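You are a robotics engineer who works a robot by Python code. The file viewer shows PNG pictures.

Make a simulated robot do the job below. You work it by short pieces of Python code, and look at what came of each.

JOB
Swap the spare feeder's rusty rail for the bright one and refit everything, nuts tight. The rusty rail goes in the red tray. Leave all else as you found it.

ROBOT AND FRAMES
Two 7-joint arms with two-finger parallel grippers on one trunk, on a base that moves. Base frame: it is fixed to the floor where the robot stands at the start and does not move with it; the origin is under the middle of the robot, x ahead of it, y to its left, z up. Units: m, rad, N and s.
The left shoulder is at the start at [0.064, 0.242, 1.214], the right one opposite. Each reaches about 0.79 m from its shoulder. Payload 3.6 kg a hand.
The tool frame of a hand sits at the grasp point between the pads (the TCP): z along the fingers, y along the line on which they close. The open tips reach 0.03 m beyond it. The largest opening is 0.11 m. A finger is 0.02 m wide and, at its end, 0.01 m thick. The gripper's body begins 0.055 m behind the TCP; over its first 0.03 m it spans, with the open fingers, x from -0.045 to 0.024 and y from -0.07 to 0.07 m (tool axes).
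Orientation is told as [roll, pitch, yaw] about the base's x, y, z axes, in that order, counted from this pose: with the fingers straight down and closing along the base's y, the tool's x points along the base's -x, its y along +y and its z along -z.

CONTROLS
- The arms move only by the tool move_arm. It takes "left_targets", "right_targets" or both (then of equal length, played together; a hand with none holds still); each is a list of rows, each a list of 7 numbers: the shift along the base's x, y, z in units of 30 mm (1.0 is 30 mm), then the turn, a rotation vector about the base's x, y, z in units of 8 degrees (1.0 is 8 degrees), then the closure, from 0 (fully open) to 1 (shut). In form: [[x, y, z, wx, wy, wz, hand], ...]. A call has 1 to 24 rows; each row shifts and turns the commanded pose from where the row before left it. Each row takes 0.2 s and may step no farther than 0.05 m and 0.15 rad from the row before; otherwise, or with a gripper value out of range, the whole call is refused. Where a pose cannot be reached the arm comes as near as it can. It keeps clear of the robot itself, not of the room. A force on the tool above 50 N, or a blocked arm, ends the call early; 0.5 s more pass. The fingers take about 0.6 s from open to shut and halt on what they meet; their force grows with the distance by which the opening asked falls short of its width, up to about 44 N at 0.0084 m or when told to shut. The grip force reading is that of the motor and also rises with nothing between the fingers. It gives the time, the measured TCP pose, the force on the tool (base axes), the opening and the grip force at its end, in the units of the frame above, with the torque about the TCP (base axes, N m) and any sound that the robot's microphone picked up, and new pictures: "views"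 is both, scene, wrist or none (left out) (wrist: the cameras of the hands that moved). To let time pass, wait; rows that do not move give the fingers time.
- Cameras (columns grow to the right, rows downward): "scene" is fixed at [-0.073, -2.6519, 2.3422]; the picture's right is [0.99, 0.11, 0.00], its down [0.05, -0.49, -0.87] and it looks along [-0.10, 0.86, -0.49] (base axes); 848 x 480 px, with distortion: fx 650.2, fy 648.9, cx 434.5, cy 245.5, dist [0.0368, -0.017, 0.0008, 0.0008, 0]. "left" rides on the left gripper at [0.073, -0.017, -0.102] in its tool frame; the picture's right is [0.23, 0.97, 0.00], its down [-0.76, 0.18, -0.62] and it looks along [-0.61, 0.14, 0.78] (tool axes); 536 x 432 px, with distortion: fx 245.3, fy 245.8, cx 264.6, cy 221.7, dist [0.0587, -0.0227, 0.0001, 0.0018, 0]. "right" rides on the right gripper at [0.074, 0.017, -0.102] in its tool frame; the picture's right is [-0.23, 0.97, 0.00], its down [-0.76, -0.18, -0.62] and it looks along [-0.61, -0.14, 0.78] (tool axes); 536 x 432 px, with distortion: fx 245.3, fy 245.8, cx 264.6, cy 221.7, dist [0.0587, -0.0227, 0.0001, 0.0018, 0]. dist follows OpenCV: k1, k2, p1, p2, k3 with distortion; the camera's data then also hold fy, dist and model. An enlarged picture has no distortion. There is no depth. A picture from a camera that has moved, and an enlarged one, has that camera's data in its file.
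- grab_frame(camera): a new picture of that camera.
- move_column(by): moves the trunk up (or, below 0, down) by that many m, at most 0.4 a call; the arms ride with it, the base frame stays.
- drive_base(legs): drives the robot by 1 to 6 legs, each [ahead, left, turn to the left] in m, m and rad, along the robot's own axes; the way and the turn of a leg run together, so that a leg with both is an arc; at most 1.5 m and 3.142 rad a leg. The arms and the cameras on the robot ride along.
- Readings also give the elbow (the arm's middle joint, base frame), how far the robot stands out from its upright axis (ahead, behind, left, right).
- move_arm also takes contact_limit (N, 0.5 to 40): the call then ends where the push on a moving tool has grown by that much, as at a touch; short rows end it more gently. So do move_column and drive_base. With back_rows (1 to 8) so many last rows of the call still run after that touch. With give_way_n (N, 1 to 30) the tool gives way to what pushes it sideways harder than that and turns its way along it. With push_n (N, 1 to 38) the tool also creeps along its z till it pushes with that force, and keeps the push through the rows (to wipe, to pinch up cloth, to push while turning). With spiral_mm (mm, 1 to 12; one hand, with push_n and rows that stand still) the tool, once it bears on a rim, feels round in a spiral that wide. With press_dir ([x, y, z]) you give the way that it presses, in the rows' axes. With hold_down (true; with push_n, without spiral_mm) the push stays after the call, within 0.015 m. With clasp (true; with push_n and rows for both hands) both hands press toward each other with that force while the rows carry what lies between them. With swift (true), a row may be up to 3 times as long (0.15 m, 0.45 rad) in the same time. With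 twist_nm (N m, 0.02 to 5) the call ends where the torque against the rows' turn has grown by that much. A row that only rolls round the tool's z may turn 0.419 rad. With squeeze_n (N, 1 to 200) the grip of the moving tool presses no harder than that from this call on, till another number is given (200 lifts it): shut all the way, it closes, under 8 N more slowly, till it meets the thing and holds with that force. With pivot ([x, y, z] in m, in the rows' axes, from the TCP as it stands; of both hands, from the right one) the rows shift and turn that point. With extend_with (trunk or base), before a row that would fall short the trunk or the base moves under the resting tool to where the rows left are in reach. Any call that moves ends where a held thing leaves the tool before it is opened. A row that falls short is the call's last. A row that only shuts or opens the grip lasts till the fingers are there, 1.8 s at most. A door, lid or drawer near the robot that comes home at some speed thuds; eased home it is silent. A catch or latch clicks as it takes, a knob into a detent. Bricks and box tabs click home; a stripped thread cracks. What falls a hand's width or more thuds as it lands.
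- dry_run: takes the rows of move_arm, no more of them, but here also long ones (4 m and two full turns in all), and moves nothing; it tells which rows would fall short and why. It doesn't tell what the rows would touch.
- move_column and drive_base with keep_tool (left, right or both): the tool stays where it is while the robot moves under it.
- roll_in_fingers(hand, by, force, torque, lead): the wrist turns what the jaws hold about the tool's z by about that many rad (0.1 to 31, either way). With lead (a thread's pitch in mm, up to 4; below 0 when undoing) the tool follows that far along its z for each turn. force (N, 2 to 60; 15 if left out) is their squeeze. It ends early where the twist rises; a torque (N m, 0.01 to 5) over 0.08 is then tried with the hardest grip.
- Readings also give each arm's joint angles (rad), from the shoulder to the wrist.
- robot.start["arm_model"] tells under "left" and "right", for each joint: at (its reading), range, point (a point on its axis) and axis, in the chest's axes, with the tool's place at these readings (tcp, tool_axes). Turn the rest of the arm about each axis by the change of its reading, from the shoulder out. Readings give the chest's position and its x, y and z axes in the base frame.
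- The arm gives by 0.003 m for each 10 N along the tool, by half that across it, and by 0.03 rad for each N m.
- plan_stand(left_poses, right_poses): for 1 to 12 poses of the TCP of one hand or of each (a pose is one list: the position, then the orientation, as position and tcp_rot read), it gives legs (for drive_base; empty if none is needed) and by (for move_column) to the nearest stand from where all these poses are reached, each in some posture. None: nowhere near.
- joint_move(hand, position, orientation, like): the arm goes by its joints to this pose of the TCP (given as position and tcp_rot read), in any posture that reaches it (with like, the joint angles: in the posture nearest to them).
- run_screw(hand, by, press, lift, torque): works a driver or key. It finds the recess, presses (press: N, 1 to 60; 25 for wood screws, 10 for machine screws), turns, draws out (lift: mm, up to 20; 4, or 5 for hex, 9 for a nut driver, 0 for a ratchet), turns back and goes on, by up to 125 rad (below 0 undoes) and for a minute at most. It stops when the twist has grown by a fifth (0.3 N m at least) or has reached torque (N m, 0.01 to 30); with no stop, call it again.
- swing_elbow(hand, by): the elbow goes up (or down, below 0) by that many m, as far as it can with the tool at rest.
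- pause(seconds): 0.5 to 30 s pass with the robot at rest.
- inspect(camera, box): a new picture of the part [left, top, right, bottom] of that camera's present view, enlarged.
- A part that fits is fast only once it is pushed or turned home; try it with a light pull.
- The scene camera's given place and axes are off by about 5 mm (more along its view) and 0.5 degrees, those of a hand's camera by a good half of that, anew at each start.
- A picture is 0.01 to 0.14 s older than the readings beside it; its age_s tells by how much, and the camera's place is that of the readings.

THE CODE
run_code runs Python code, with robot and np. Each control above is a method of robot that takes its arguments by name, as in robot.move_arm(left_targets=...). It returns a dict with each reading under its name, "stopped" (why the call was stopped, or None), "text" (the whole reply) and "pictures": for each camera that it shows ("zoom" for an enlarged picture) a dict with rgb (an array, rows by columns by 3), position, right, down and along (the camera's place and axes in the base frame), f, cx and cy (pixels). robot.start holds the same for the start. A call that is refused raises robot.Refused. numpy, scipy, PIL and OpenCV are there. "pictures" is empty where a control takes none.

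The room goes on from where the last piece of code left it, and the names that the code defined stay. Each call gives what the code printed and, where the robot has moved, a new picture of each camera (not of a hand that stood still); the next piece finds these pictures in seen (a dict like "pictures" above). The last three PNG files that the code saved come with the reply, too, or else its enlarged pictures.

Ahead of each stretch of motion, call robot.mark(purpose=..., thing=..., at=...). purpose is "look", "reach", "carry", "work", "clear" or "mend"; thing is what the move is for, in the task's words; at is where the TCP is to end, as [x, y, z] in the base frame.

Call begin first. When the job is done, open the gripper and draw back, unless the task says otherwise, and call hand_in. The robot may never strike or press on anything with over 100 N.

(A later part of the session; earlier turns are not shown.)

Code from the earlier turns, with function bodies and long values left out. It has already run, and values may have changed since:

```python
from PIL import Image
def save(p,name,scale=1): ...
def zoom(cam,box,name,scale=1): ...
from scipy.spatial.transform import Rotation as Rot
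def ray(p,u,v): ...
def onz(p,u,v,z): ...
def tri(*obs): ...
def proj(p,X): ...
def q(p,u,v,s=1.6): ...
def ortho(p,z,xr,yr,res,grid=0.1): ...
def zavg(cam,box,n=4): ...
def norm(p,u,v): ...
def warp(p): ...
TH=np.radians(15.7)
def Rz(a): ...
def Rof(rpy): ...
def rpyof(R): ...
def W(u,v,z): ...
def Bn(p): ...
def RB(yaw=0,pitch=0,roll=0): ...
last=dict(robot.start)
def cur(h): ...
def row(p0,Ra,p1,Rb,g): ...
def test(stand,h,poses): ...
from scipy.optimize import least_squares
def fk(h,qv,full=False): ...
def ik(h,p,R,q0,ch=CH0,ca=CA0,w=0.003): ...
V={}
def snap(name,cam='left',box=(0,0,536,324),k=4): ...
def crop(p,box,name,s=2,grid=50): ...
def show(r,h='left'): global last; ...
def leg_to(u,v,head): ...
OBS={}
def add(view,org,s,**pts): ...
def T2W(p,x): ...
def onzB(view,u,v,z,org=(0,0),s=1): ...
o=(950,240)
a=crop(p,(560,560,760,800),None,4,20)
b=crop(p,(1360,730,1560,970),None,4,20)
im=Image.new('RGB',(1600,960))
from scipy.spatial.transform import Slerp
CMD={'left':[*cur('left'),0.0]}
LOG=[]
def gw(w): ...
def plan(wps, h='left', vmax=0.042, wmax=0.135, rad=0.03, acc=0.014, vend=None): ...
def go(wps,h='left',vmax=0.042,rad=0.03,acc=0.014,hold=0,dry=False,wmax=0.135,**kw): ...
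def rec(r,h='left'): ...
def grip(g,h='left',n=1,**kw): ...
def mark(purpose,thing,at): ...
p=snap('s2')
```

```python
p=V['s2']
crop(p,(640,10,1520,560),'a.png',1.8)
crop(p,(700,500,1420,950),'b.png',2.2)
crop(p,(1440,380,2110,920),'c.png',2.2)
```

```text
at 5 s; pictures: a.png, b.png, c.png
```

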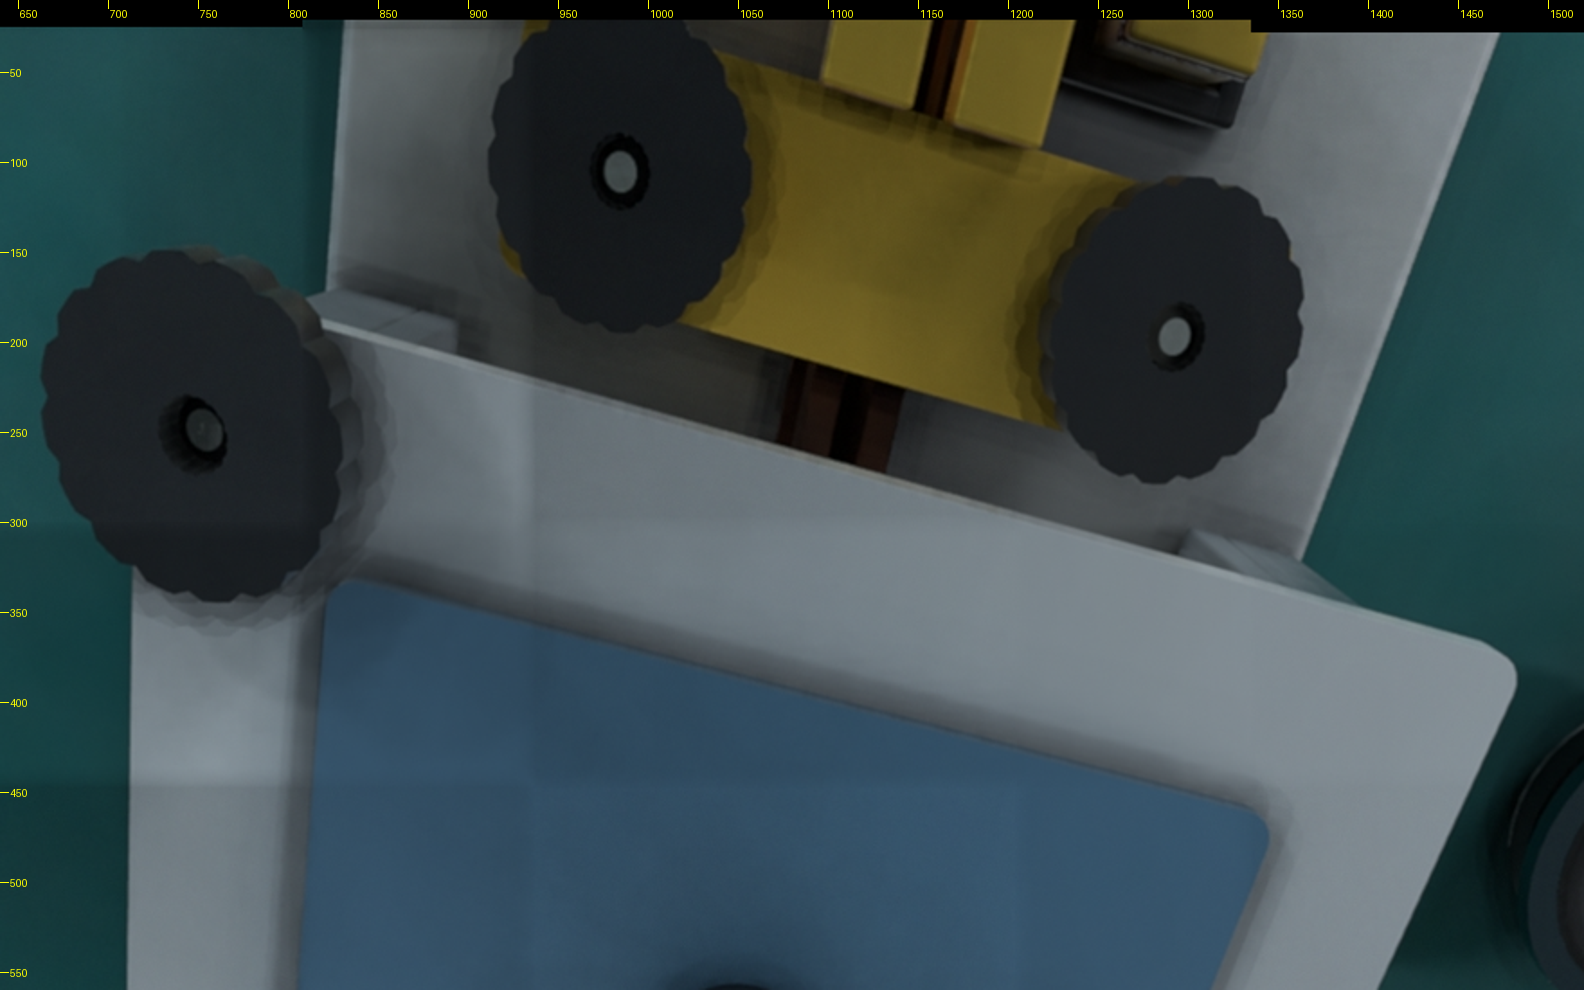

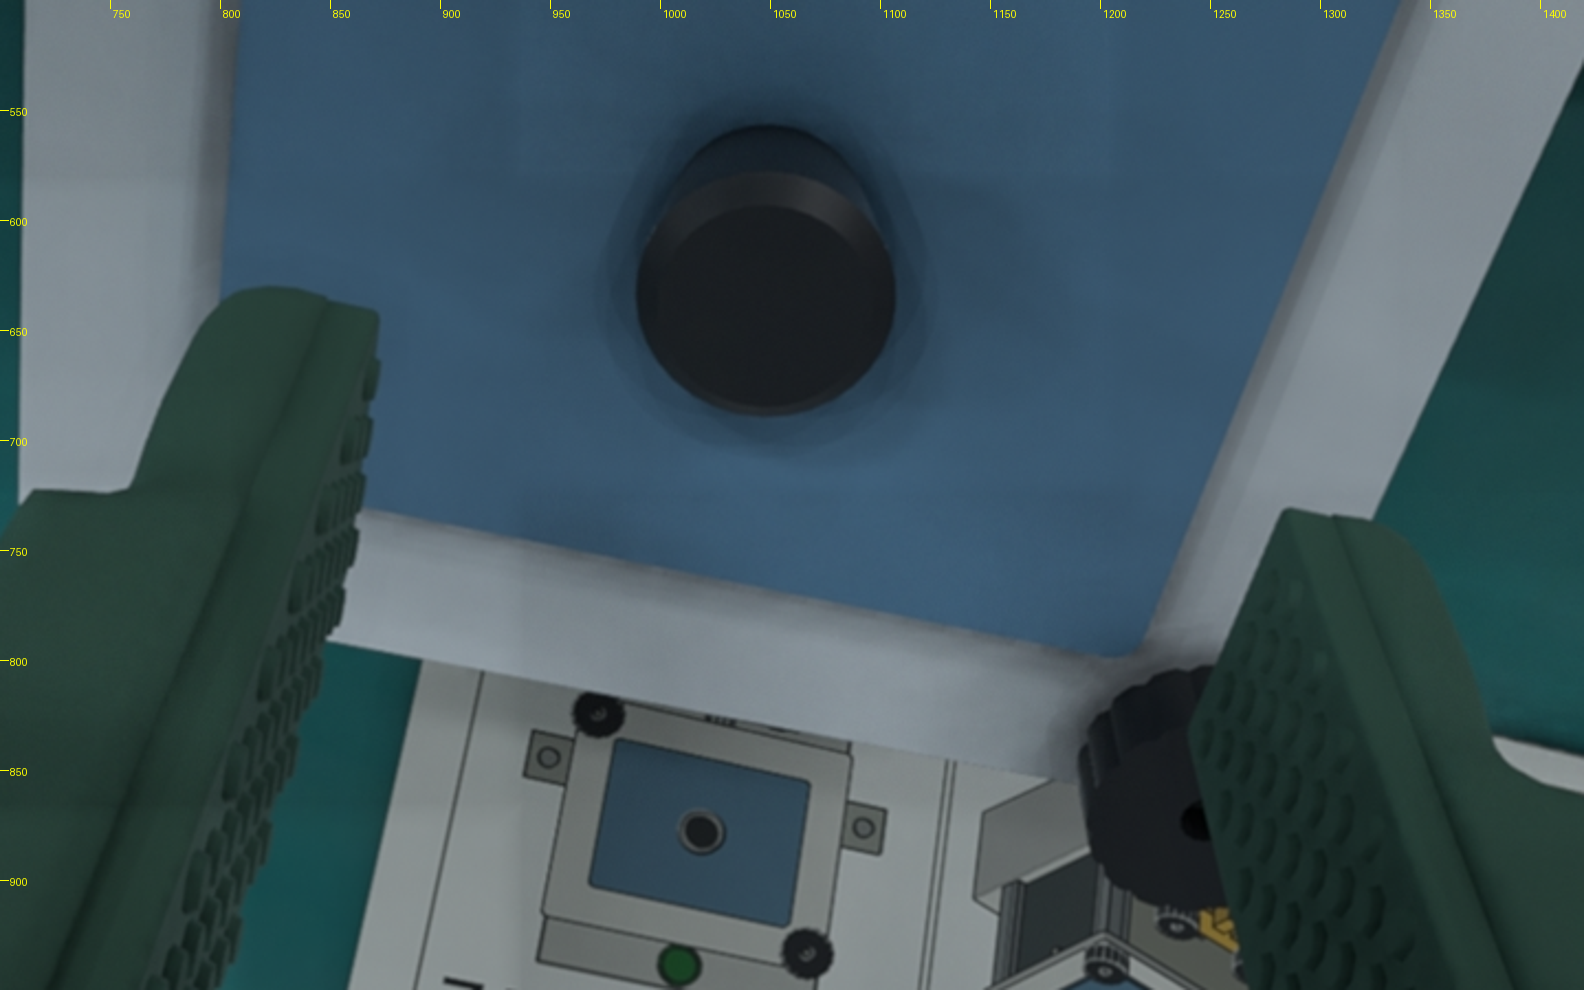

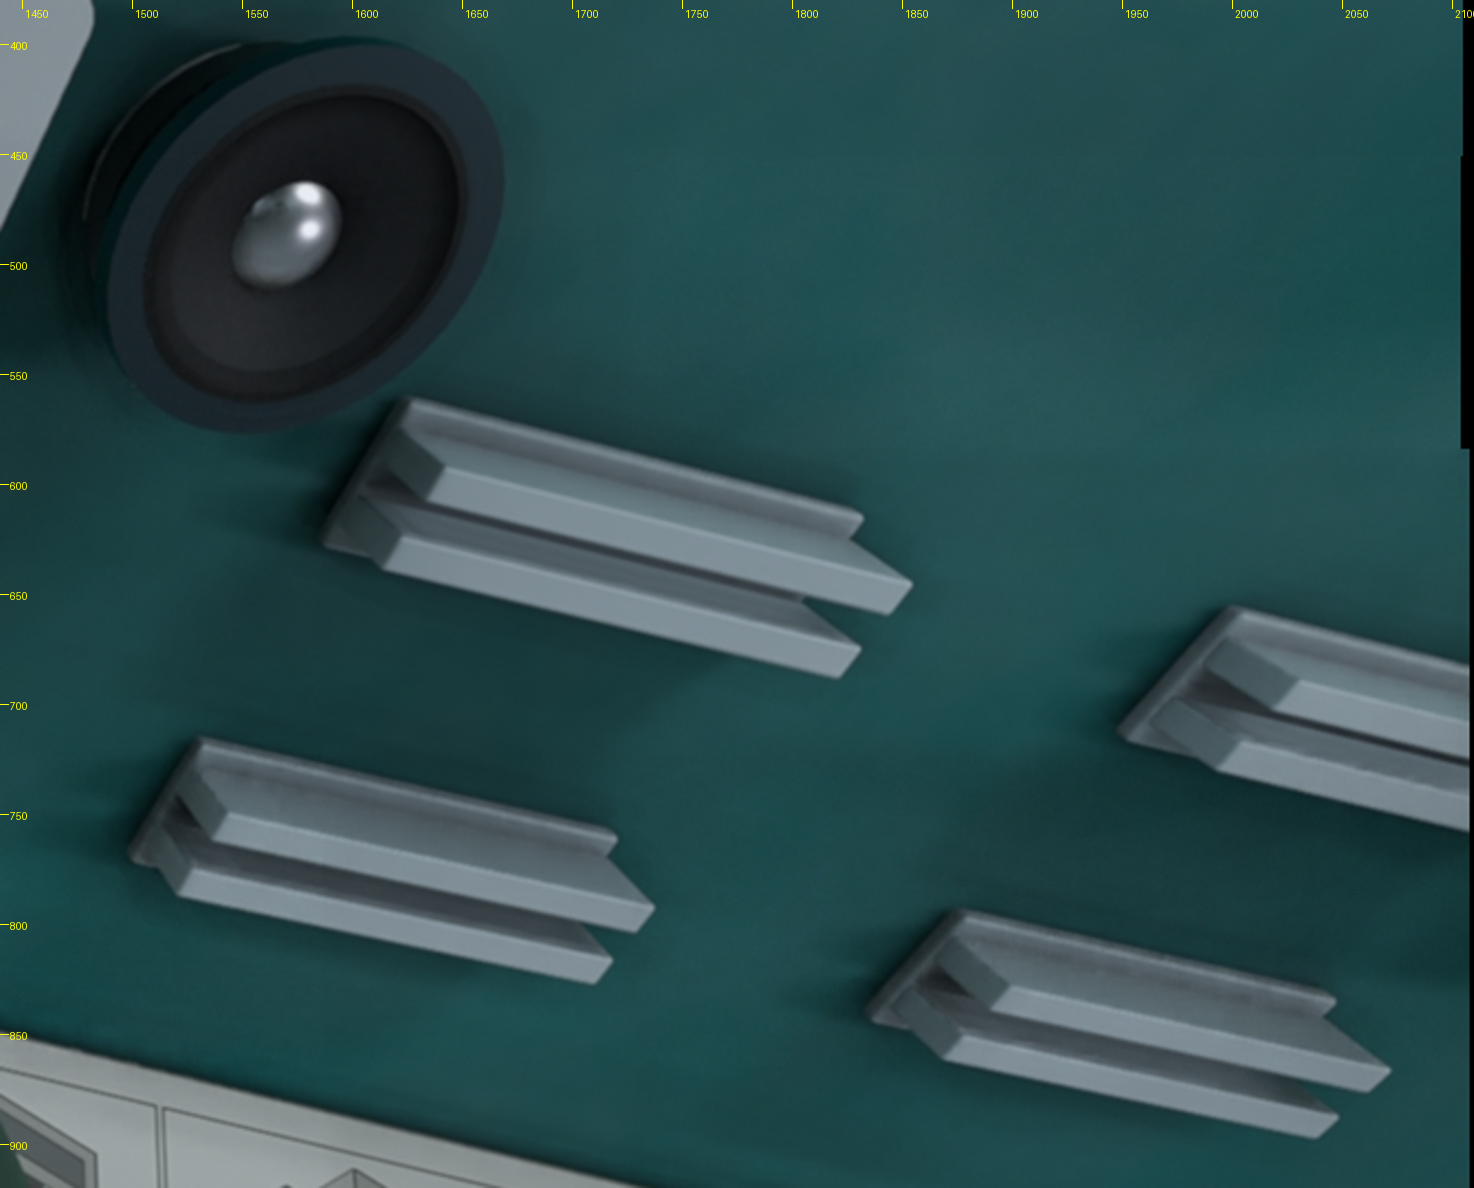

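```python
add('s2',(640,10),1.8,studR=(620,172),studL=(1174,336),nutA=(193,434),tabL_RL=(1042,148),tabR_RL=(912,110))
add('s2',(700,500),2.2,knob=(767,305),nutB=(1201,821),shKnob=(701,832),shGreen=(679,965))
add('s1',(950,240),1.6,shKnob=(297,1188),shGreen=(287,1268))
add('s2',(1440,380),2.2,st1_FR=(445,466),st1_FL=(914,583),st1_RL=(838,679),st1_RR=(381,568),st2_FL=(656,908),st2_RL=(594,984),st2_FR=(228,813),st2_RR=(177,895),st4_FL=(1392,1070),st4_RL=(1316,1139),st4_FR=(1011,986),st4_RR=(942,1058),st3_FR=(1300,679),st3_RR=(1217,770))
add('s1',(1480,620),2.2,st4_FL=(1076,796),st4_RL=(1019,845),st4_FR=(774,727),st4_RR=(720,780),st3_FR=(990,512),st3_RR=(929,574))
add('start',(780,660),2,st2_FR=(443,504),st2_RR=(448,555),st4_FR=(1093,478),st4_RR=(1087,533),st3_FR=(1127,259),st3_RR=(1120,323))
FING=[(0.1101,1,-1,691,601),(0.1101,-1,-1,691,722),(0.1101,1,1,1436,762.5),(0.1101,-1,1,1382.5,862),(0.0603,1,-1,873,641),(0.0603,1,1,1283.4,730.2),(0.0603,-1,1,1239.3,836)]
def mount():
    t=np.mean([l['R'].T@(l['cp']-l['p']) for l in LOG],0);R=Rot.from_matrix([l['R'].T@l['cR'] for l in LOG]).mean().as_matrix();return t,R
def camR(p): return Rot.from_matrix(np.stack([p['right'],p['down'],p['along']],1)).as_matrix()
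CAL=dict(dt=np.zeros(3),dr=np.zeros(3),L=0.03,a=0.01);PTS={};VC={}
def BA(sp=0.0002,sr=0.0005,verbose=True,px=1.0):
    names=[k for k,o in OBS.items() if len(o)>1];views=sorted({v for k in names for v in OBS[k]})
    mt,mR=mount();X0=np.array([tri(*[(V[n],*uv) for n,uv in OBS[k].items()])[0] for k in names])
    oi=[(i,views.index(v),*uv) for i,k in enumerate(names) for v,uv in OBS[k].items()];oi=np.array(oi);ii=oi[:,0].astype(int);jj=oi[:,1].astype(int)
    Rg=np.array([camR(V[v]) for v in views]);tg=np.array([V[v]['position'] for v in views]);Kf=np.array([[V[v]['f'],V[v]['cx'],V[v]['cy']] for v in views])
    Fg=np.array(FING);nv=len(views)
    def f(x):
        dt,dr,Lf,a,dw=x[:3],x[3:6],x[6],x[7],x[8];vs=x[9:9+6*nv].reshape(nv,6);X=x[9+6*nv:].reshape(-1,3)
        dR=Rot.from_rotvec(dr).as_matrix()
        Rv=Rot.from_rotvec(vs[:,3:]).as_matrix()@Rg@dR;tv=tg+Rg@dt+vs[:,:3]
        c=np.einsum('nij,ni->nj',Rv[jj],X[ii]-tv[jj]);uv=c[:,:2]/c[:,2:]*Kf[jj,:1]+Kf[jj,1:]
        Pf=np.stack([Fg[:,1]*a,Fg[:,2]*(Fg[:,0]/2+dw),np.full(len(Fg),Lf)],1)
        cf=(Pf-(mt+mR@dt))@(mR@dR);uf=cf[:,:2]/cf[:,2:]*981.2+[264.6*4,221.7*4]
        return np.r_[((uv-oi[:,2:])/px).ravel(),((uf-Fg[:,3:])/1.5).ravel(),dt/0.002,dr/0.005,(Lf-0.03)/0.002,(a-0.01)/0.001,dw/0.0006,(vs[:,:3]/sp).ravel(),(vs[:,3:]/sr).ravel()]
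    x0=np.r_[np.zeros(6),0.03,0.01,0,np.zeros(6*nv),X0.ravel()]
    s=least_squares(f,x0,x_scale=1e-3,loss='soft_l1',f_scale=2);x=s.x
    sd=np.sqrt(np.diag(np.linalg.inv(s.jac.T@s.jac)))
    CAL.update(dt=x[:3],dr=x[3:6],L=x[6],a=x[7],dw=x[8])
    for k,X in zip(names,x[9+6*nv:].reshape(-1,3)): PTS[k]=Bn(X)
    vs=x[9:9+6*nv].reshape(nv,6)
    for v,d in zip(views,vs): VC[v]=d
    if verbose:
        n=len(oi);res=s.fun[:2*n].reshape(-1,2)*px
        print('rms px',np.sqrt((res**2).mean()).round(2),'cost',round(s.cost,1),'finger res',(s.fun[2*n:2*n+2*len(Fg)]*1.5).round(1))
        print('dt(tool) mm',(mR@x[:3]*1e3).round(2),'sd',(sd[:3]*1e3).round(2),'dr mrad',(x[3:6]*1e3).round(1),(sd[3:6]*1e3).round(1),'L,a,dw',x[6:9],sd[6:9])
        print({v:(d*1e3).round(1).tolist() for v,d in zip(views,vs)})
        print('bad',[(names[i],views[j],r.round(1).tolist()) for i,j,r in zip(ii,jj,res) if np.abs(r).max()>2.5])
BA(1e-5,1e-5);BA(0.0005,0.001)
for k,v in PTS.items(): print(k,v)
```

```text
rms px 0.68 cost 44.6 finger res [ 0.5  1.6  0.7  3.4 -0.4 -0.3 -1.9 -0.4 -2.6 -0.1  1.1 -0.4  0.5 -2.3]
dt(tool) mm [ 2.37 -0.8  -0.49] sd [0.17 1.05 1.4 ] dr mrad [-4.8 -4.1 -2.7] [1.4 0.8 0.6] L,a,dw [0.0282 0.01   0.0012] [0.0017 0.0001 0.0003]
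{'s1': [0.0, -0.0, -0.0, -0.0, -0.0, -0.0], 's2': [-0.0, 0.0, 0.0, 0.0, 0.0, 0.0], 'start': [0.0, 0.0, -0.0, 0.0, -0.0, 0.0]}
bad []
rms px 0.3 cost 11.8 finger res [ 0.2  0.3 -0.1  1.7  0.8  0.6 -0.5 -0.1 -0.1 -0.3  0.1 -0.3 -0.3 -2.7]
dt(tool) mm [ 0.38 -0.74  1.42] sd [0.39 1.06 1.32] dr mrad [ 0.5 -1.8 -3.9] [3.5 2.3 1.6] L,a,dw [0.0285 0.0097 0.0005] [0.0016 0.0001 0.0003]
{'s1': [0.4, -0.1, 0.1, 0.3, -0.5, -0.3], 's2': [-0.3, 0.1, 0.1, 0.1, 0.5, -0.2], 'start': [-0.1, -0.0, -0.1, -0.3, 0.0, 0.3]}
bad []
bTFR [ 0.3769 -0.3816  0.81  ]
bTFL [ 0.3759 -0.2549  0.8097]
bBFR [ 0.3767 -0.3817  0.7507]
labBR [ 0.3759 -0.3682  0.7662]
labTL [ 0.3751 -0.2684  0.7952]
studR [ 0.422  -0.3461  0.8617]
studL [ 0.4215 -0.2902  0.8622]
nutA [ 0.4466 -0.3755  0.9006]
nutB [ 0.5408 -0.2603  0.9011]
knob [ 0.4942 -0.3174  0.906 ]
yR_FR [ 0.3863 -0.3514  0.8354]
yR_FL [ 0.3863 -0.3373  0.8346]
yR_RL [ 0.3999 -0.337   0.8352]
tabL_FR [ 0.3953 -0.3164  0.8557]
tabL_FL [ 0.395  -0.3075  0.8561]
tabL_RL [ 0.4105 -0.3071  0.8563]
tabR_FL [ 0.395  -0.3207  0.8556]
tabR_RL [ 0.4108 -0.3202  0.8566]
st1_FR [ 0.4942 -0.1222  0.7703]
st1_FL [ 0.4934 -0.0425  0.7705]
st1_RL [ 0.5098 -0.0424  0.7707]
st1_RR [ 0.5103 -0.1223  0.7708]
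st2_FL [ 0.5536 -0.0419  0.7705]
st2_RL [ 0.5698 -0.042   0.7707]
shKnob [ 0.6332 -0.2965  0.8003]
shGreen [ 0.6446 -0.2969  0.8206]
st2_FR [ 0.5541 -0.1219  0.7709]
st2_RR [ 0.5702 -0.1219  0.7709]
st4_FL [0.5516 0.1056 0.7725]
st4_RL [0.5689 0.1091 0.7702]
st4_FR [0.5526 0.0278 0.7711]
st4_RR [0.5692 0.0284 0.7707]
st3_FR [0.4928 0.0272 0.7711]
st3_RR [0.5092 0.028  0.7709]
at 5 s; pictures: none, as the robot has not moved
```

```python
def vp(n):
    p=dict(V[n]);Rg=camR(p);d=VC.get(n,np.zeros(6))
    Rv=Rot.from_rotvec(d[3:]).as_matrix()@Rg@Rot.from_rotvec(CAL['dr']).as_matrix()
    p.update(position=p['position']+Rg@CAL['dt']+d[:3],right=Rv[:,0],down=Rv[:,1],along=Rv[:,2]);return p
def tcp_of(n):
    p=V[n];Rg=camR(p);d=VC.get(n,np.zeros(6));mt,mR=mount()
    Rv=Rot.from_rotvec(d[3:]).as_matrix()@Rg;tv=p['position']+d[:3]
    Rt=Rv@mR.T;return tv-Rt@mt,Rt
def onzB(view,u,v,z,org=(0,0),s=1): return Bn(onz(vp(view),org[0]+(u+.5)/s-.5,org[1]+(v+.5)/s-.5,z))
def state(n):
    p,R=tcp_of(n);print(n,'tcp',Bn(p),'rpy',np.degrees(rpyof(Rz(-TH)@R)).round(2),'tip',Bn(p+R@[0,0,CAL['L']]),'cmd',Bn(CMD['left'][0]),np.degrees(rpyof(Rz(-TH)@CMD['left'][1])).round(2))
state('s2')
mark('reach','feeder lid',(0.495,-0.318,0.925))
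r=go([((0.4955,-0.3185,0.925),RB(0.3),gw(0.036))],vmax=0.025,acc=0.01)
p=snap('s3',box=(150,0,420,250));save(p,'a.png',1.3);state('s3')
```

```text
s2 tcp [ 0.4911 -0.3146  0.976 ] rpy [ 0.19 -0.3   0.41] tip [ 0.4913 -0.3145  0.9475] cmd [ 0.492 -0.316  0.975] [0.  0.  0.3]
t 6.5 stop None uvz [ 0.4945 -0.3185  0.9255] rpy [0.   0.06 0.51] F [-0.3 -0.3  0.3] T [-0.01 -0.03 -0.02] w 0.0357 g 0.1
    left joints allow a turn about the tool's z of: [5.236, -1.222]
s3 tcp [ 0.4949 -0.3189  0.9262] rpy [0.03 0.03 0.46] tip [ 0.4949 -0.3189  0.8977] cmd [ 0.4955 -0.3185  0.925 ] [0.  0.  0.3]
at 6 s; pictures: scene, left, a.png
```

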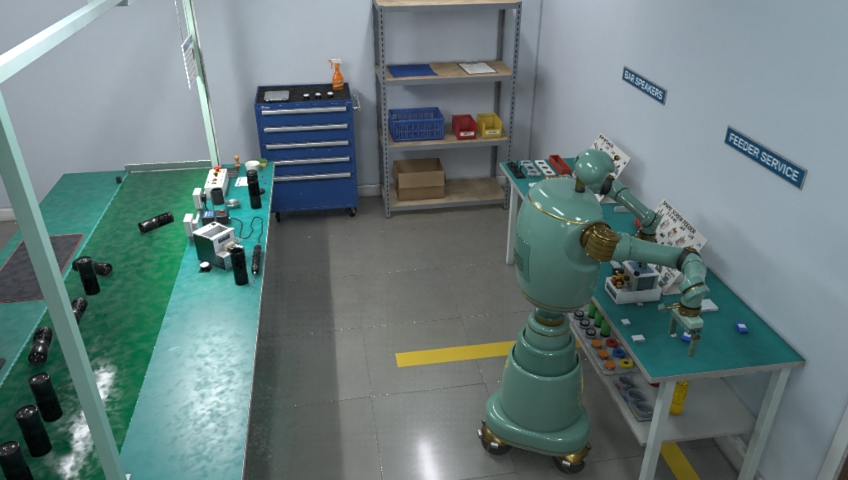

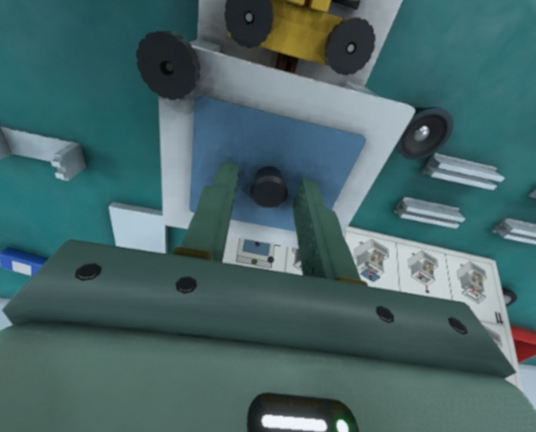

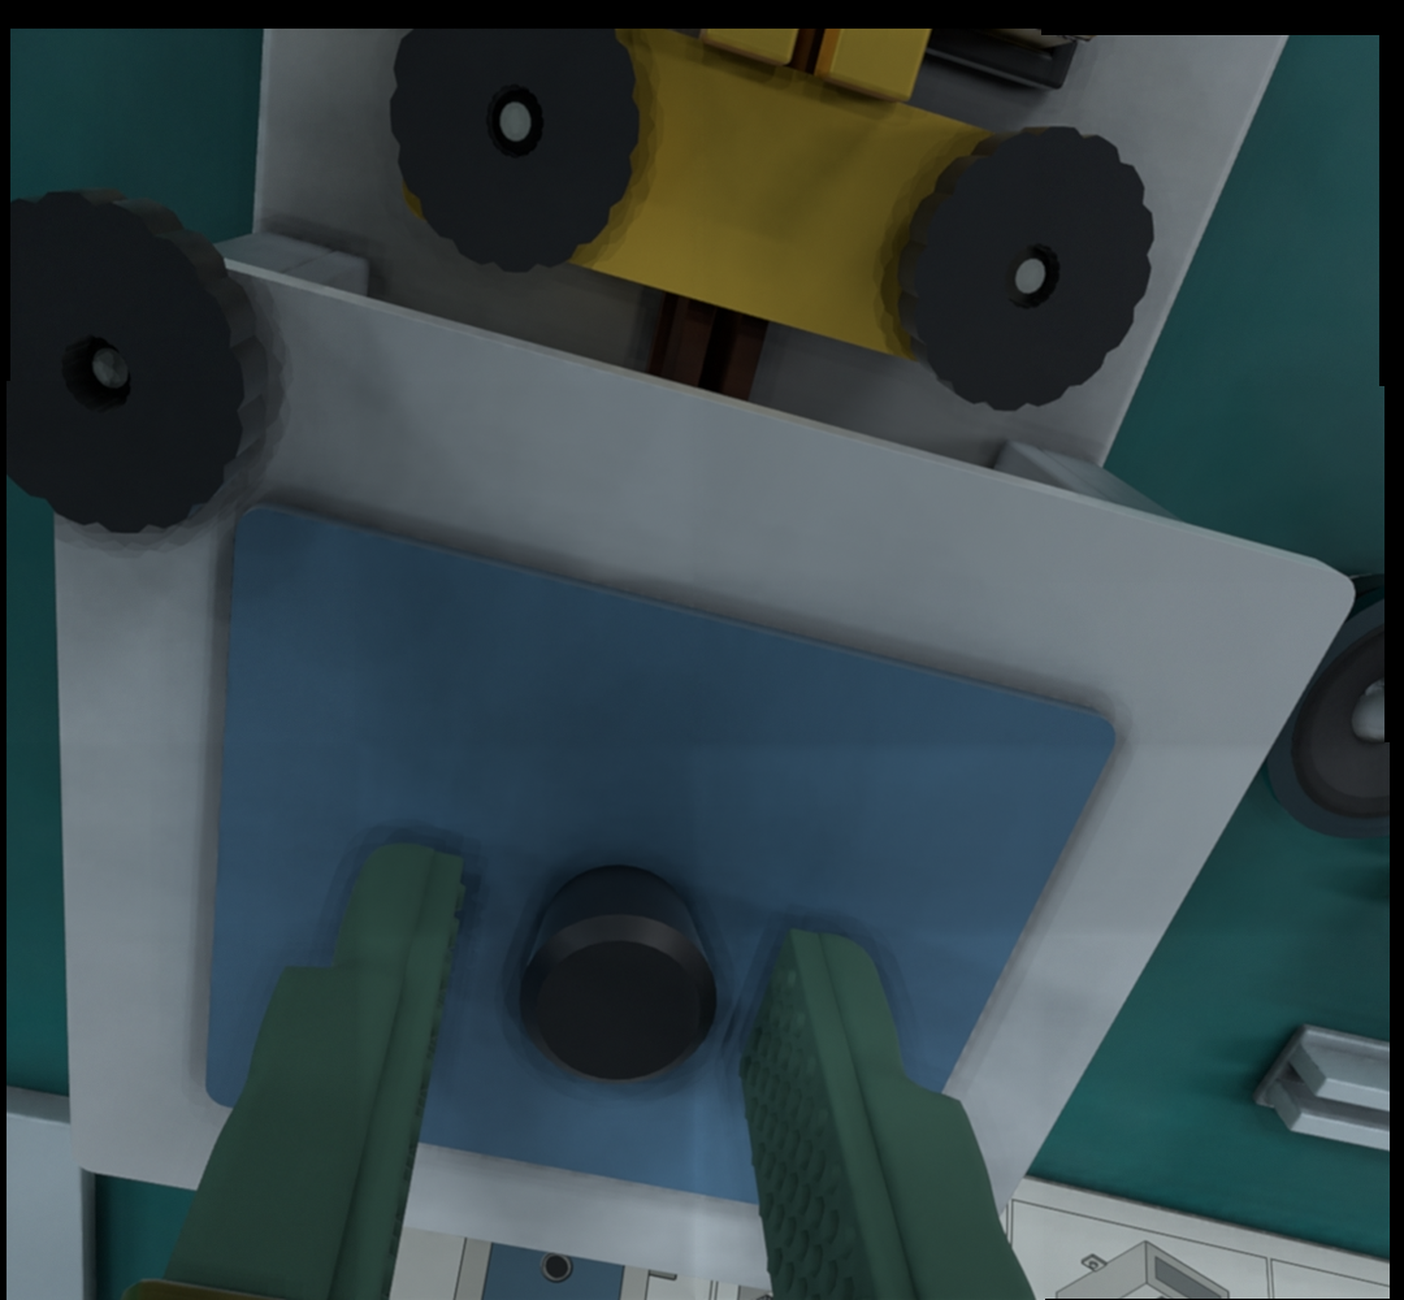

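```python
add('s3',(0,0),1.3,studR=(515,121),studL=(1030,275),nutA=(97,373),knob=(619,1009),tabL_RL=(910,101),tabR_RL=(790,66),shKnob=(556,1266),studA=(111,367))
add('s2',(640,10),1.8,studA=(204,429))
def addf(view,org,s,w,sx,sy,u,v):
    p=V[view];FING.append((w,sx,sy,org[0]+(u+.5)/s-.5-p['cx']+264.6*4,org[1]+(v+.5)/s-.5-p['cy']+221.7*4))
addf('s3',(0,0),1.3,0.0359,1,-1,464,857);addf('s3',(0,0),1.3,0.0359,1,1,791,928)
BA(0.0005,0.001);state('s3');print(PTS['knob'],PTS['nutA'],PTS['studA'],PTS['nutB'])
```

```text
rms px 0.31 cost 16.0 finger res [ 0.3  0.4  0.   1.8  0.7  0.7 -0.6 -0.1 -0.9 -0.4  0.9 -0.1  0.4 -2.5
  0.5  0.  -1.4 -0.4]
dt(tool) mm [ 1.13 -0.7   1.3 ] sd [0.35 1.03 1.26] dr mrad [-1.  -2.1 -4.4] [3.1 2.1 1.6] L,a,dw [0.0287 0.0098 0.0008] [0.0015 0.0001 0.0002]
{'s1': [0.6, -0.2, 0.1, 0.1, -0.7, -0.4], 's2': [0.0, 0.0, 0.1, 0.1, 0.2, -0.3], 's3': [-0.6, 0.2, -0.1, 0.1, 0.5, 0.1], 'start': [-0.1, -0.0, -0.2, -0.2, -0.0, 0.3]}
bad []
s3 tcp [ 0.4943 -0.3186  0.9261] rpy [0.04 0.06 0.47] tip [ 0.4943 -0.3185  0.8974] cmd [ 0.4955 -0.3185  0.925 ] [0.  0.  0.3]
[ 0.4941 -0.3176  0.9064] [ 0.4465 -0.3756  0.9009] [ 0.4466 -0.3758  0.8965] [ 0.5407 -0.2605  0.9015]
at 6 s; pictures: none, as the robot has not moved
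```

```python
mark('reach','feeder lid',(0.495,-0.3175,0.925))
r=go([((0.4953,-0.3176,0.9245),None,1.0)],squeeze_n=25,hold=3)
LIDG=[CMD['left'][0].copy(),CMD['left'][1].copy()]
p=snap('lid_grip',box=(150,0,420,250));save(p,'a.png',1.0);state('lid_grip')
```

```text
t 7.7 stop None uvz [ 0.4942 -0.3171  0.9258] rpy [-0.    0.11  0.51] F [ 1.1  0.2 -0.2] T [-0.   -0.04  0.01] w 0.0205 g 26.0
    left joints allow a turn about the tool's z of: [5.236, -1.222]
lid_grip tcp [ 0.4939 -0.3182  0.9249] rpy [0.04 0.09 0.48] tip [ 0.4939 -0.3182  0.8962] cmd [ 0.4953 -0.3176  0.9245] [0.  0.  0.3]
at 8 s; pictures: scene, left, a.png
```

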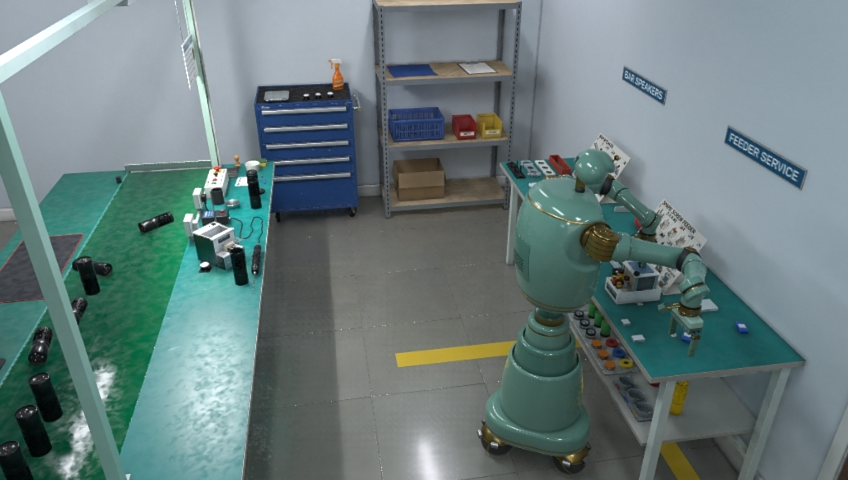

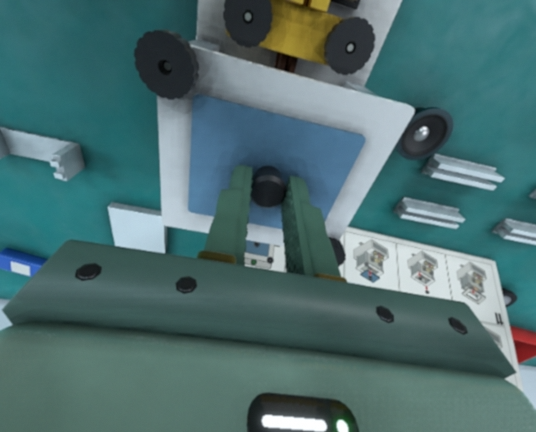

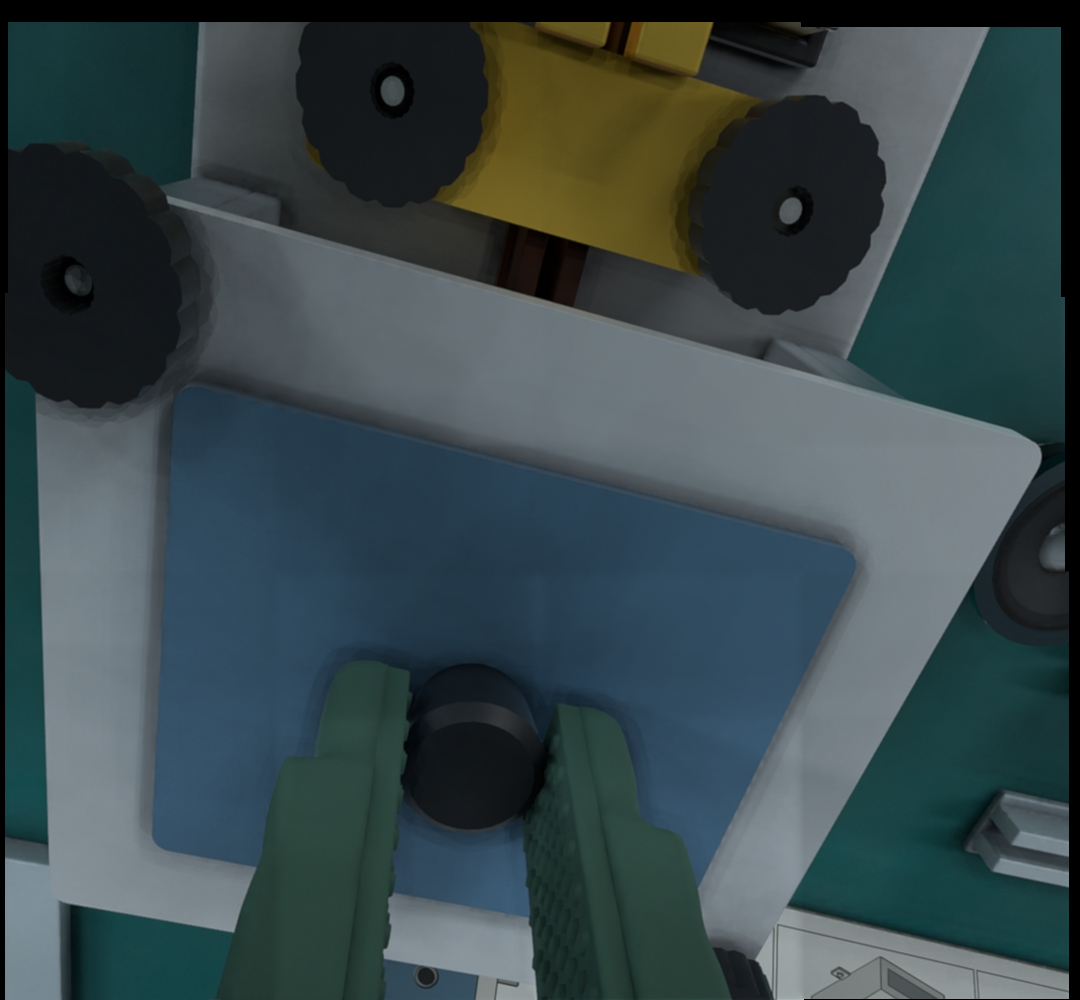

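```python
mark('carry','feeder lid',(0.39,-0.005,0.79))
r=go([((0.4953,-0.3176,0.937),)],contact_limit=12,acc=0.02)
if not r['stopped']:
    r=go([((0.4953,-0.3176,0.975),),((0.43,-0.14,0.96),),((0.39,-0.005,0.88),),((0.39,-0.005,0.805),)])
    z=zoom('scene',[590,225,670,295],'a.png',1.6)
```

```text
t 8.6 stop None uvz [ 0.495  -0.3168  0.9386] rpy [-0.    0.11  0.51] F [ 0.2  0.4 -1. ] T [ 0.01  0.01 -0.02] w 0.0204 g 26.0
    left joints allow a turn about the tool's z of: [5.236, -1.222]
t 11.9 stop None uvz [ 0.3913 -0.0041  0.8033] rpy [0.   0.11 0.4 ] F [-0.5 -1.  -0.1] T [0.01 0.02 0.  ] w 0.0204 g 26.3
    left joints allow a turn about the tool's z of: [4.014, -1.92]
at 12 s; pictures: scene, left, a.png
```

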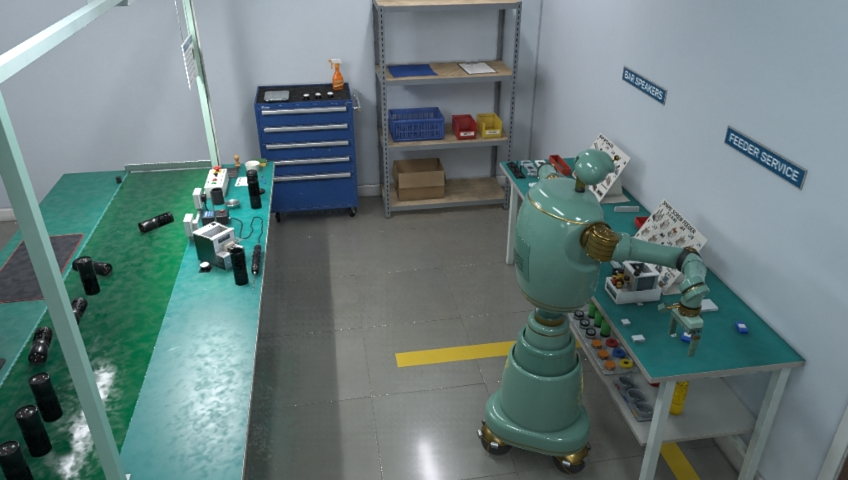

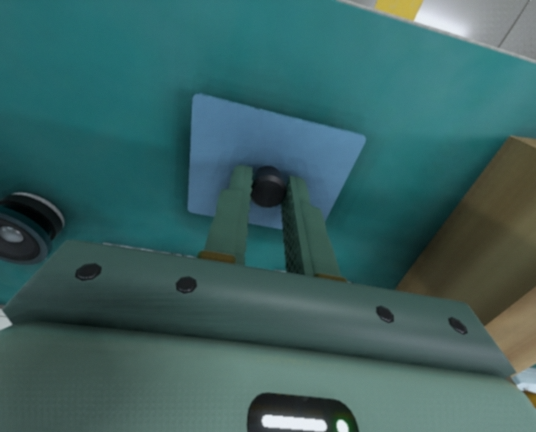

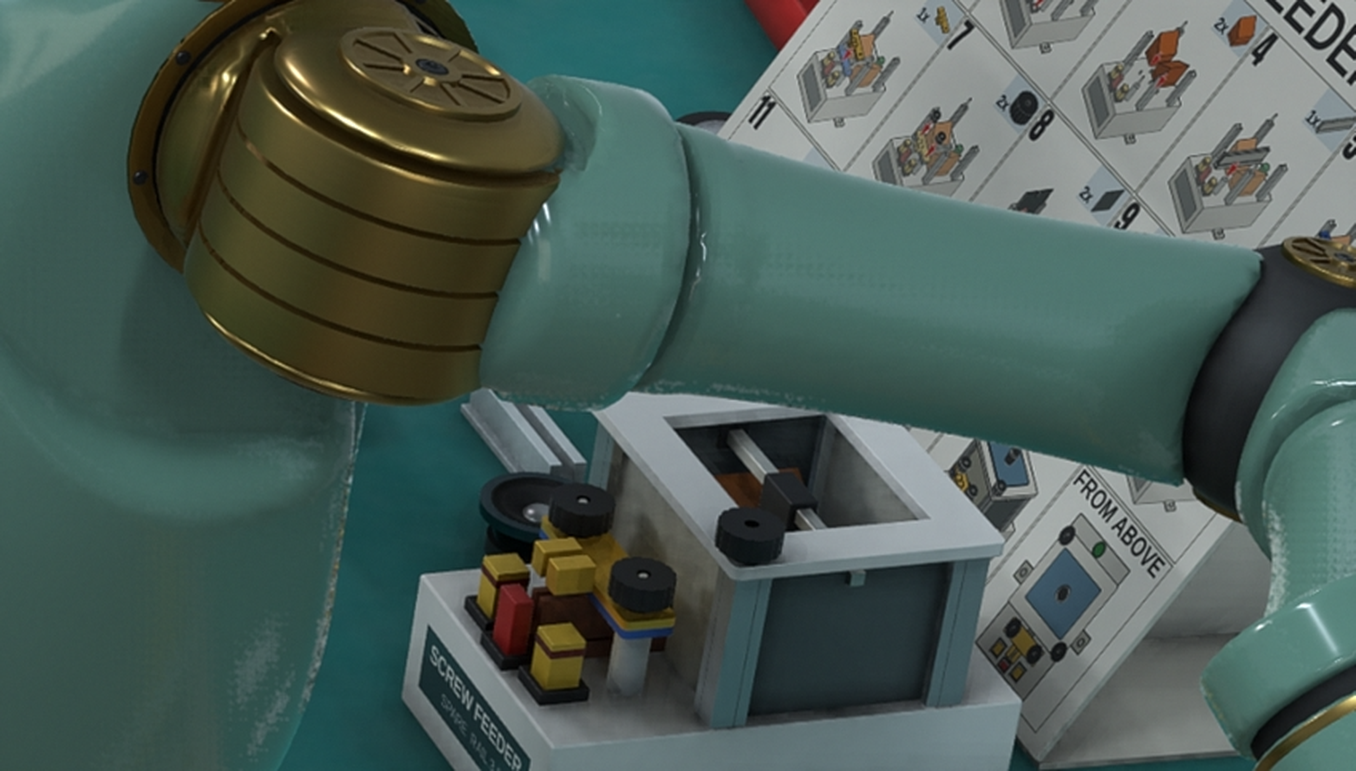

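```python
def show(r,h='left'):
    global last
    last={**last,**{k:v for k,v in r.items() if k!='pictures'}}
    p,R=cur(h);e=np.degrees(rpyof(Rz(-TH)@R))
    print('t',r.get('time'),'stop',r['stopped'],'uvz',Bn(p),'rpy',e.round(2),'F',Bn(last[h+'_ft_force']).round(1),'T',Bn(last[h+'_wrist_torque']).round(2),'w',last[h+'_width'],'g',last[h+'_grip_force'])
    ex=[l for l in r['text'].split('\n') if not any(l.startswith(k) for k in ('time','left_','right_','trunk travel','robot x','stands out','chest','left joints allow'))]
    if any(ex): print('   ',' | '.join(ex))
r=go([((0.39,-0.005,0.784),)],contact_limit=3,vmax=0.003,acc=0.003)
print(r['text'])
```

```text
t 13.6 stop stopped in row 6 (left hand): the force on the tool changed by as much as was asked; the commanded pose now lies on the row's line, as far along as the tool got uvz [ 0.3891 -0.0037  0.795 ] rpy [-0.    0.11  0.51] F [-0.1 -0.9 -1. ] T [-0.04 -0.01  0.05] w 0.0204 g 26.0
    stopped in row 6 (left hand): the force on the tool changed by as much as was asked; the commanded pose now lies on the row's line, as far along as the tool got
time: 13.6
left_position: [0.3756, 0.1017, 0.795]
left_tcp_rot: [0.0, 0.002, 0.283]
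left_ft_force: [0.2, -0.9, -1.0]
left_wrist_torque: [-0.04, -0.02, 0.05]
left_width: 0.0204
left_grip_force: 26.0
left_joint angles: [1.155, 1.328, -1.763, 1.95, 1.442, -1.147, 1.059]
left_elbow: [0.1593, 0.1833, 1.1572]
right_position: [0.5629, -0.8366, 1.0174]
right_tcp_rot: [0.0, 0.0, 0.304]
right_ft_force: [0.5, -1.2, -0.3]
right_wrist_torque: [-0.03, -0.01, 0.02]
right_width: 0.1101
right_grip_force: 0.1
right_joint angles: [1.485, 0.11, 1.478, 2.073, 0.915, 2.211, 0.197]
right_elbow: [0.6148, -0.5548, 1.1574]
left joints allow a turn about the tool's z of: [4.014, -1.92]
trunk travel left (down, up): [-0.33, 0.433]
robot x, y, heading: [0.1729, -0.3729, 0.301]
stands out: [0.438, 0.272, 0.605, 0.626]
chest position: [0.2176, -0.3624, 1.2166]
chest axes: [[0.9468, 0.2976, -0.1223], [-0.2998, 0.954, 0.0], [0.1167, 0.0366, 0.9925]]
stopped in row 6 (left hand): the force on the tool changed by as much as was asked; the commanded pose now lies on the row's line, as far along as the tool got
at 14 s; pictures: scene, left
```

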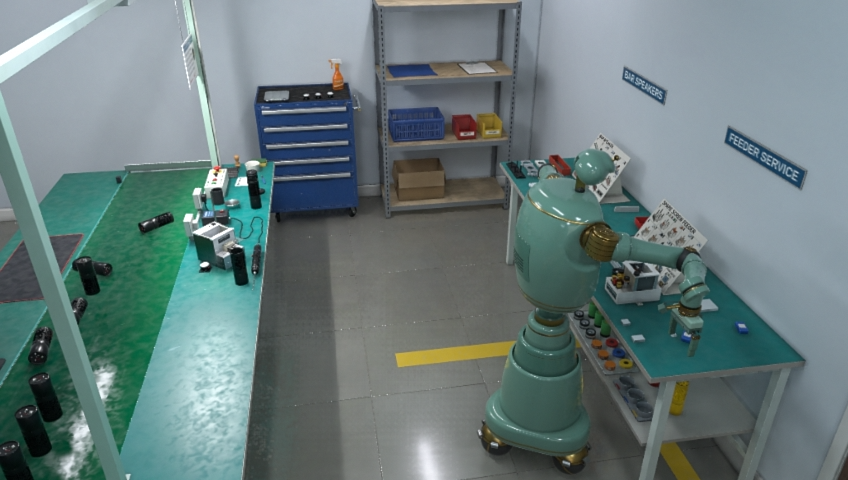

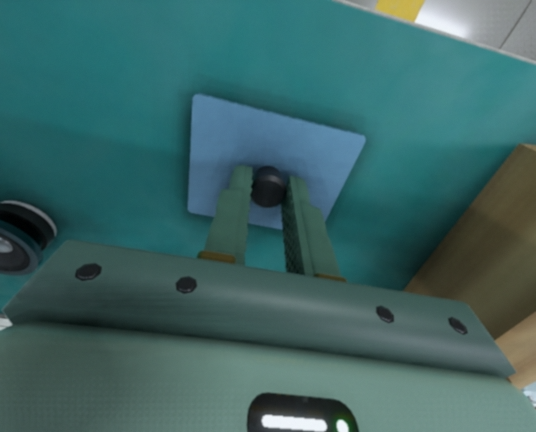

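```python
CMD['left']=[W(0.39,-0.005,0.7948),RB(0.3),1.0]
def go(wps,h='left',vmax=0.042,rad=0.03,acc=0.014,hold=0,dry=False,wmax=0.135,**kw):
    rows,end=plan(wps,h,vmax=vmax,rad=rad,acc=acc,wmax=wmax);rows+=[[0,0,0,0,0,0,end[2]]]*hold
    if dry:
        print(len(rows),robot.dry_run(**{h+'_targets':rows[:24]})['text']);return
    if len(rows)>24: print('rows',len(rows))
    for i in range(0,len(rows),24):
        r=robot.move_arm(**{h+'_targets':rows[i:i+24]},views='wrist',**kw)
        if r['stopped']: break
    show(r,h);rec(r,h)
    if r['stopped']:
        a=np.array(rows);pp=np.r_[[CMD[h][0]],CMD[h][0]+np.cumsum(a[:,:3],0)*0.03];RR=[CMD[h][1]]
        for x in a: RR.append(Rot.from_rotvec(x[3:6]*np.radians(8)).as_matrix()@RR[-1])
        tt=np.linspace(0,len(a),len(a)*50+1);pd=np.stack([np.interp(tt,np.arange(len(pp)),pp[:,k]) for k in range(3)],1)
        rd=Slerp(np.arange(len(pp)),Rot.from_matrix(np.array(RR)))(tt)
        pm,Rm=cur(h);j=np.argmin(np.linalg.norm(pd-pm,axis=1)+0.05*(rd*Rot.from_matrix(Rm).inv()).magnitude());CMD[h]=[pd[j],rd[j].as_matrix(),end[2]]
    elif any(k in kw for k in('push_n','give_way_n')): CMD[h]=[*cur(h),end[2]]
    else: CMD[h]=end
    return r
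def here(du=0,dv=0,dz=0,h='left'): return Bn(CMD[h][0])+[du,dv,dz]
mark('clear','feeder lid',(0.39,-0.005,0.85))
r=grip(gw(0.038))
LIDP=[CMD['left'][0].copy(),CMD['left'][1].copy()]
p=snap('lid_down',box=(150,0,420,250));save(p,'a.png',1.0);state('lid_down')
mark('reach','front right top nut',(0.447,-0.3756,0.92))
r=go([(here(dz=0.10),),((0.42,-0.18,0.975),None,gw(0.046)),((0.44,-0.3756,0.975),),((0.4455,-0.3756,0.955),)])
p=snap('s4');save(p,'b.png',0.75);state('s4')
```

```text
t 14.1 stop None uvz [ 0.3894 -0.0037  0.7946] rpy [-0.    0.11  0.51] F [ 0.2  0.4 -0.8] T [ 0.01 -0.    0.  ] w 0.0384 g 0.0
lid_down tcp [ 0.3889 -0.0045  0.7938] rpy [-0.04  0.1   0.52] tip [ 0.3888 -0.0045  0.765 ] cmd [ 0.39   -0.005   0.7948] [0.  0.  0.3]
t 17.7 stop None uvz [ 0.4452 -0.3757  0.9541] rpy [ 0.23 -0.17  0.34] F [ 0.4 -0.4  0.3] T [ 0.01 -0.01 -0.01] w 0.0454 g 0.1
s4 tcp [ 0.4446 -0.3748  0.9548] rpy [ 0.17 -0.16  0.28] tip [ 0.4447 -0.3747  0.9261] cmd [ 0.4455 -0.3756  0.955 ] [0.  0.  0.3]
at 18 s; pictures: scene, left, a.png, b.png
```

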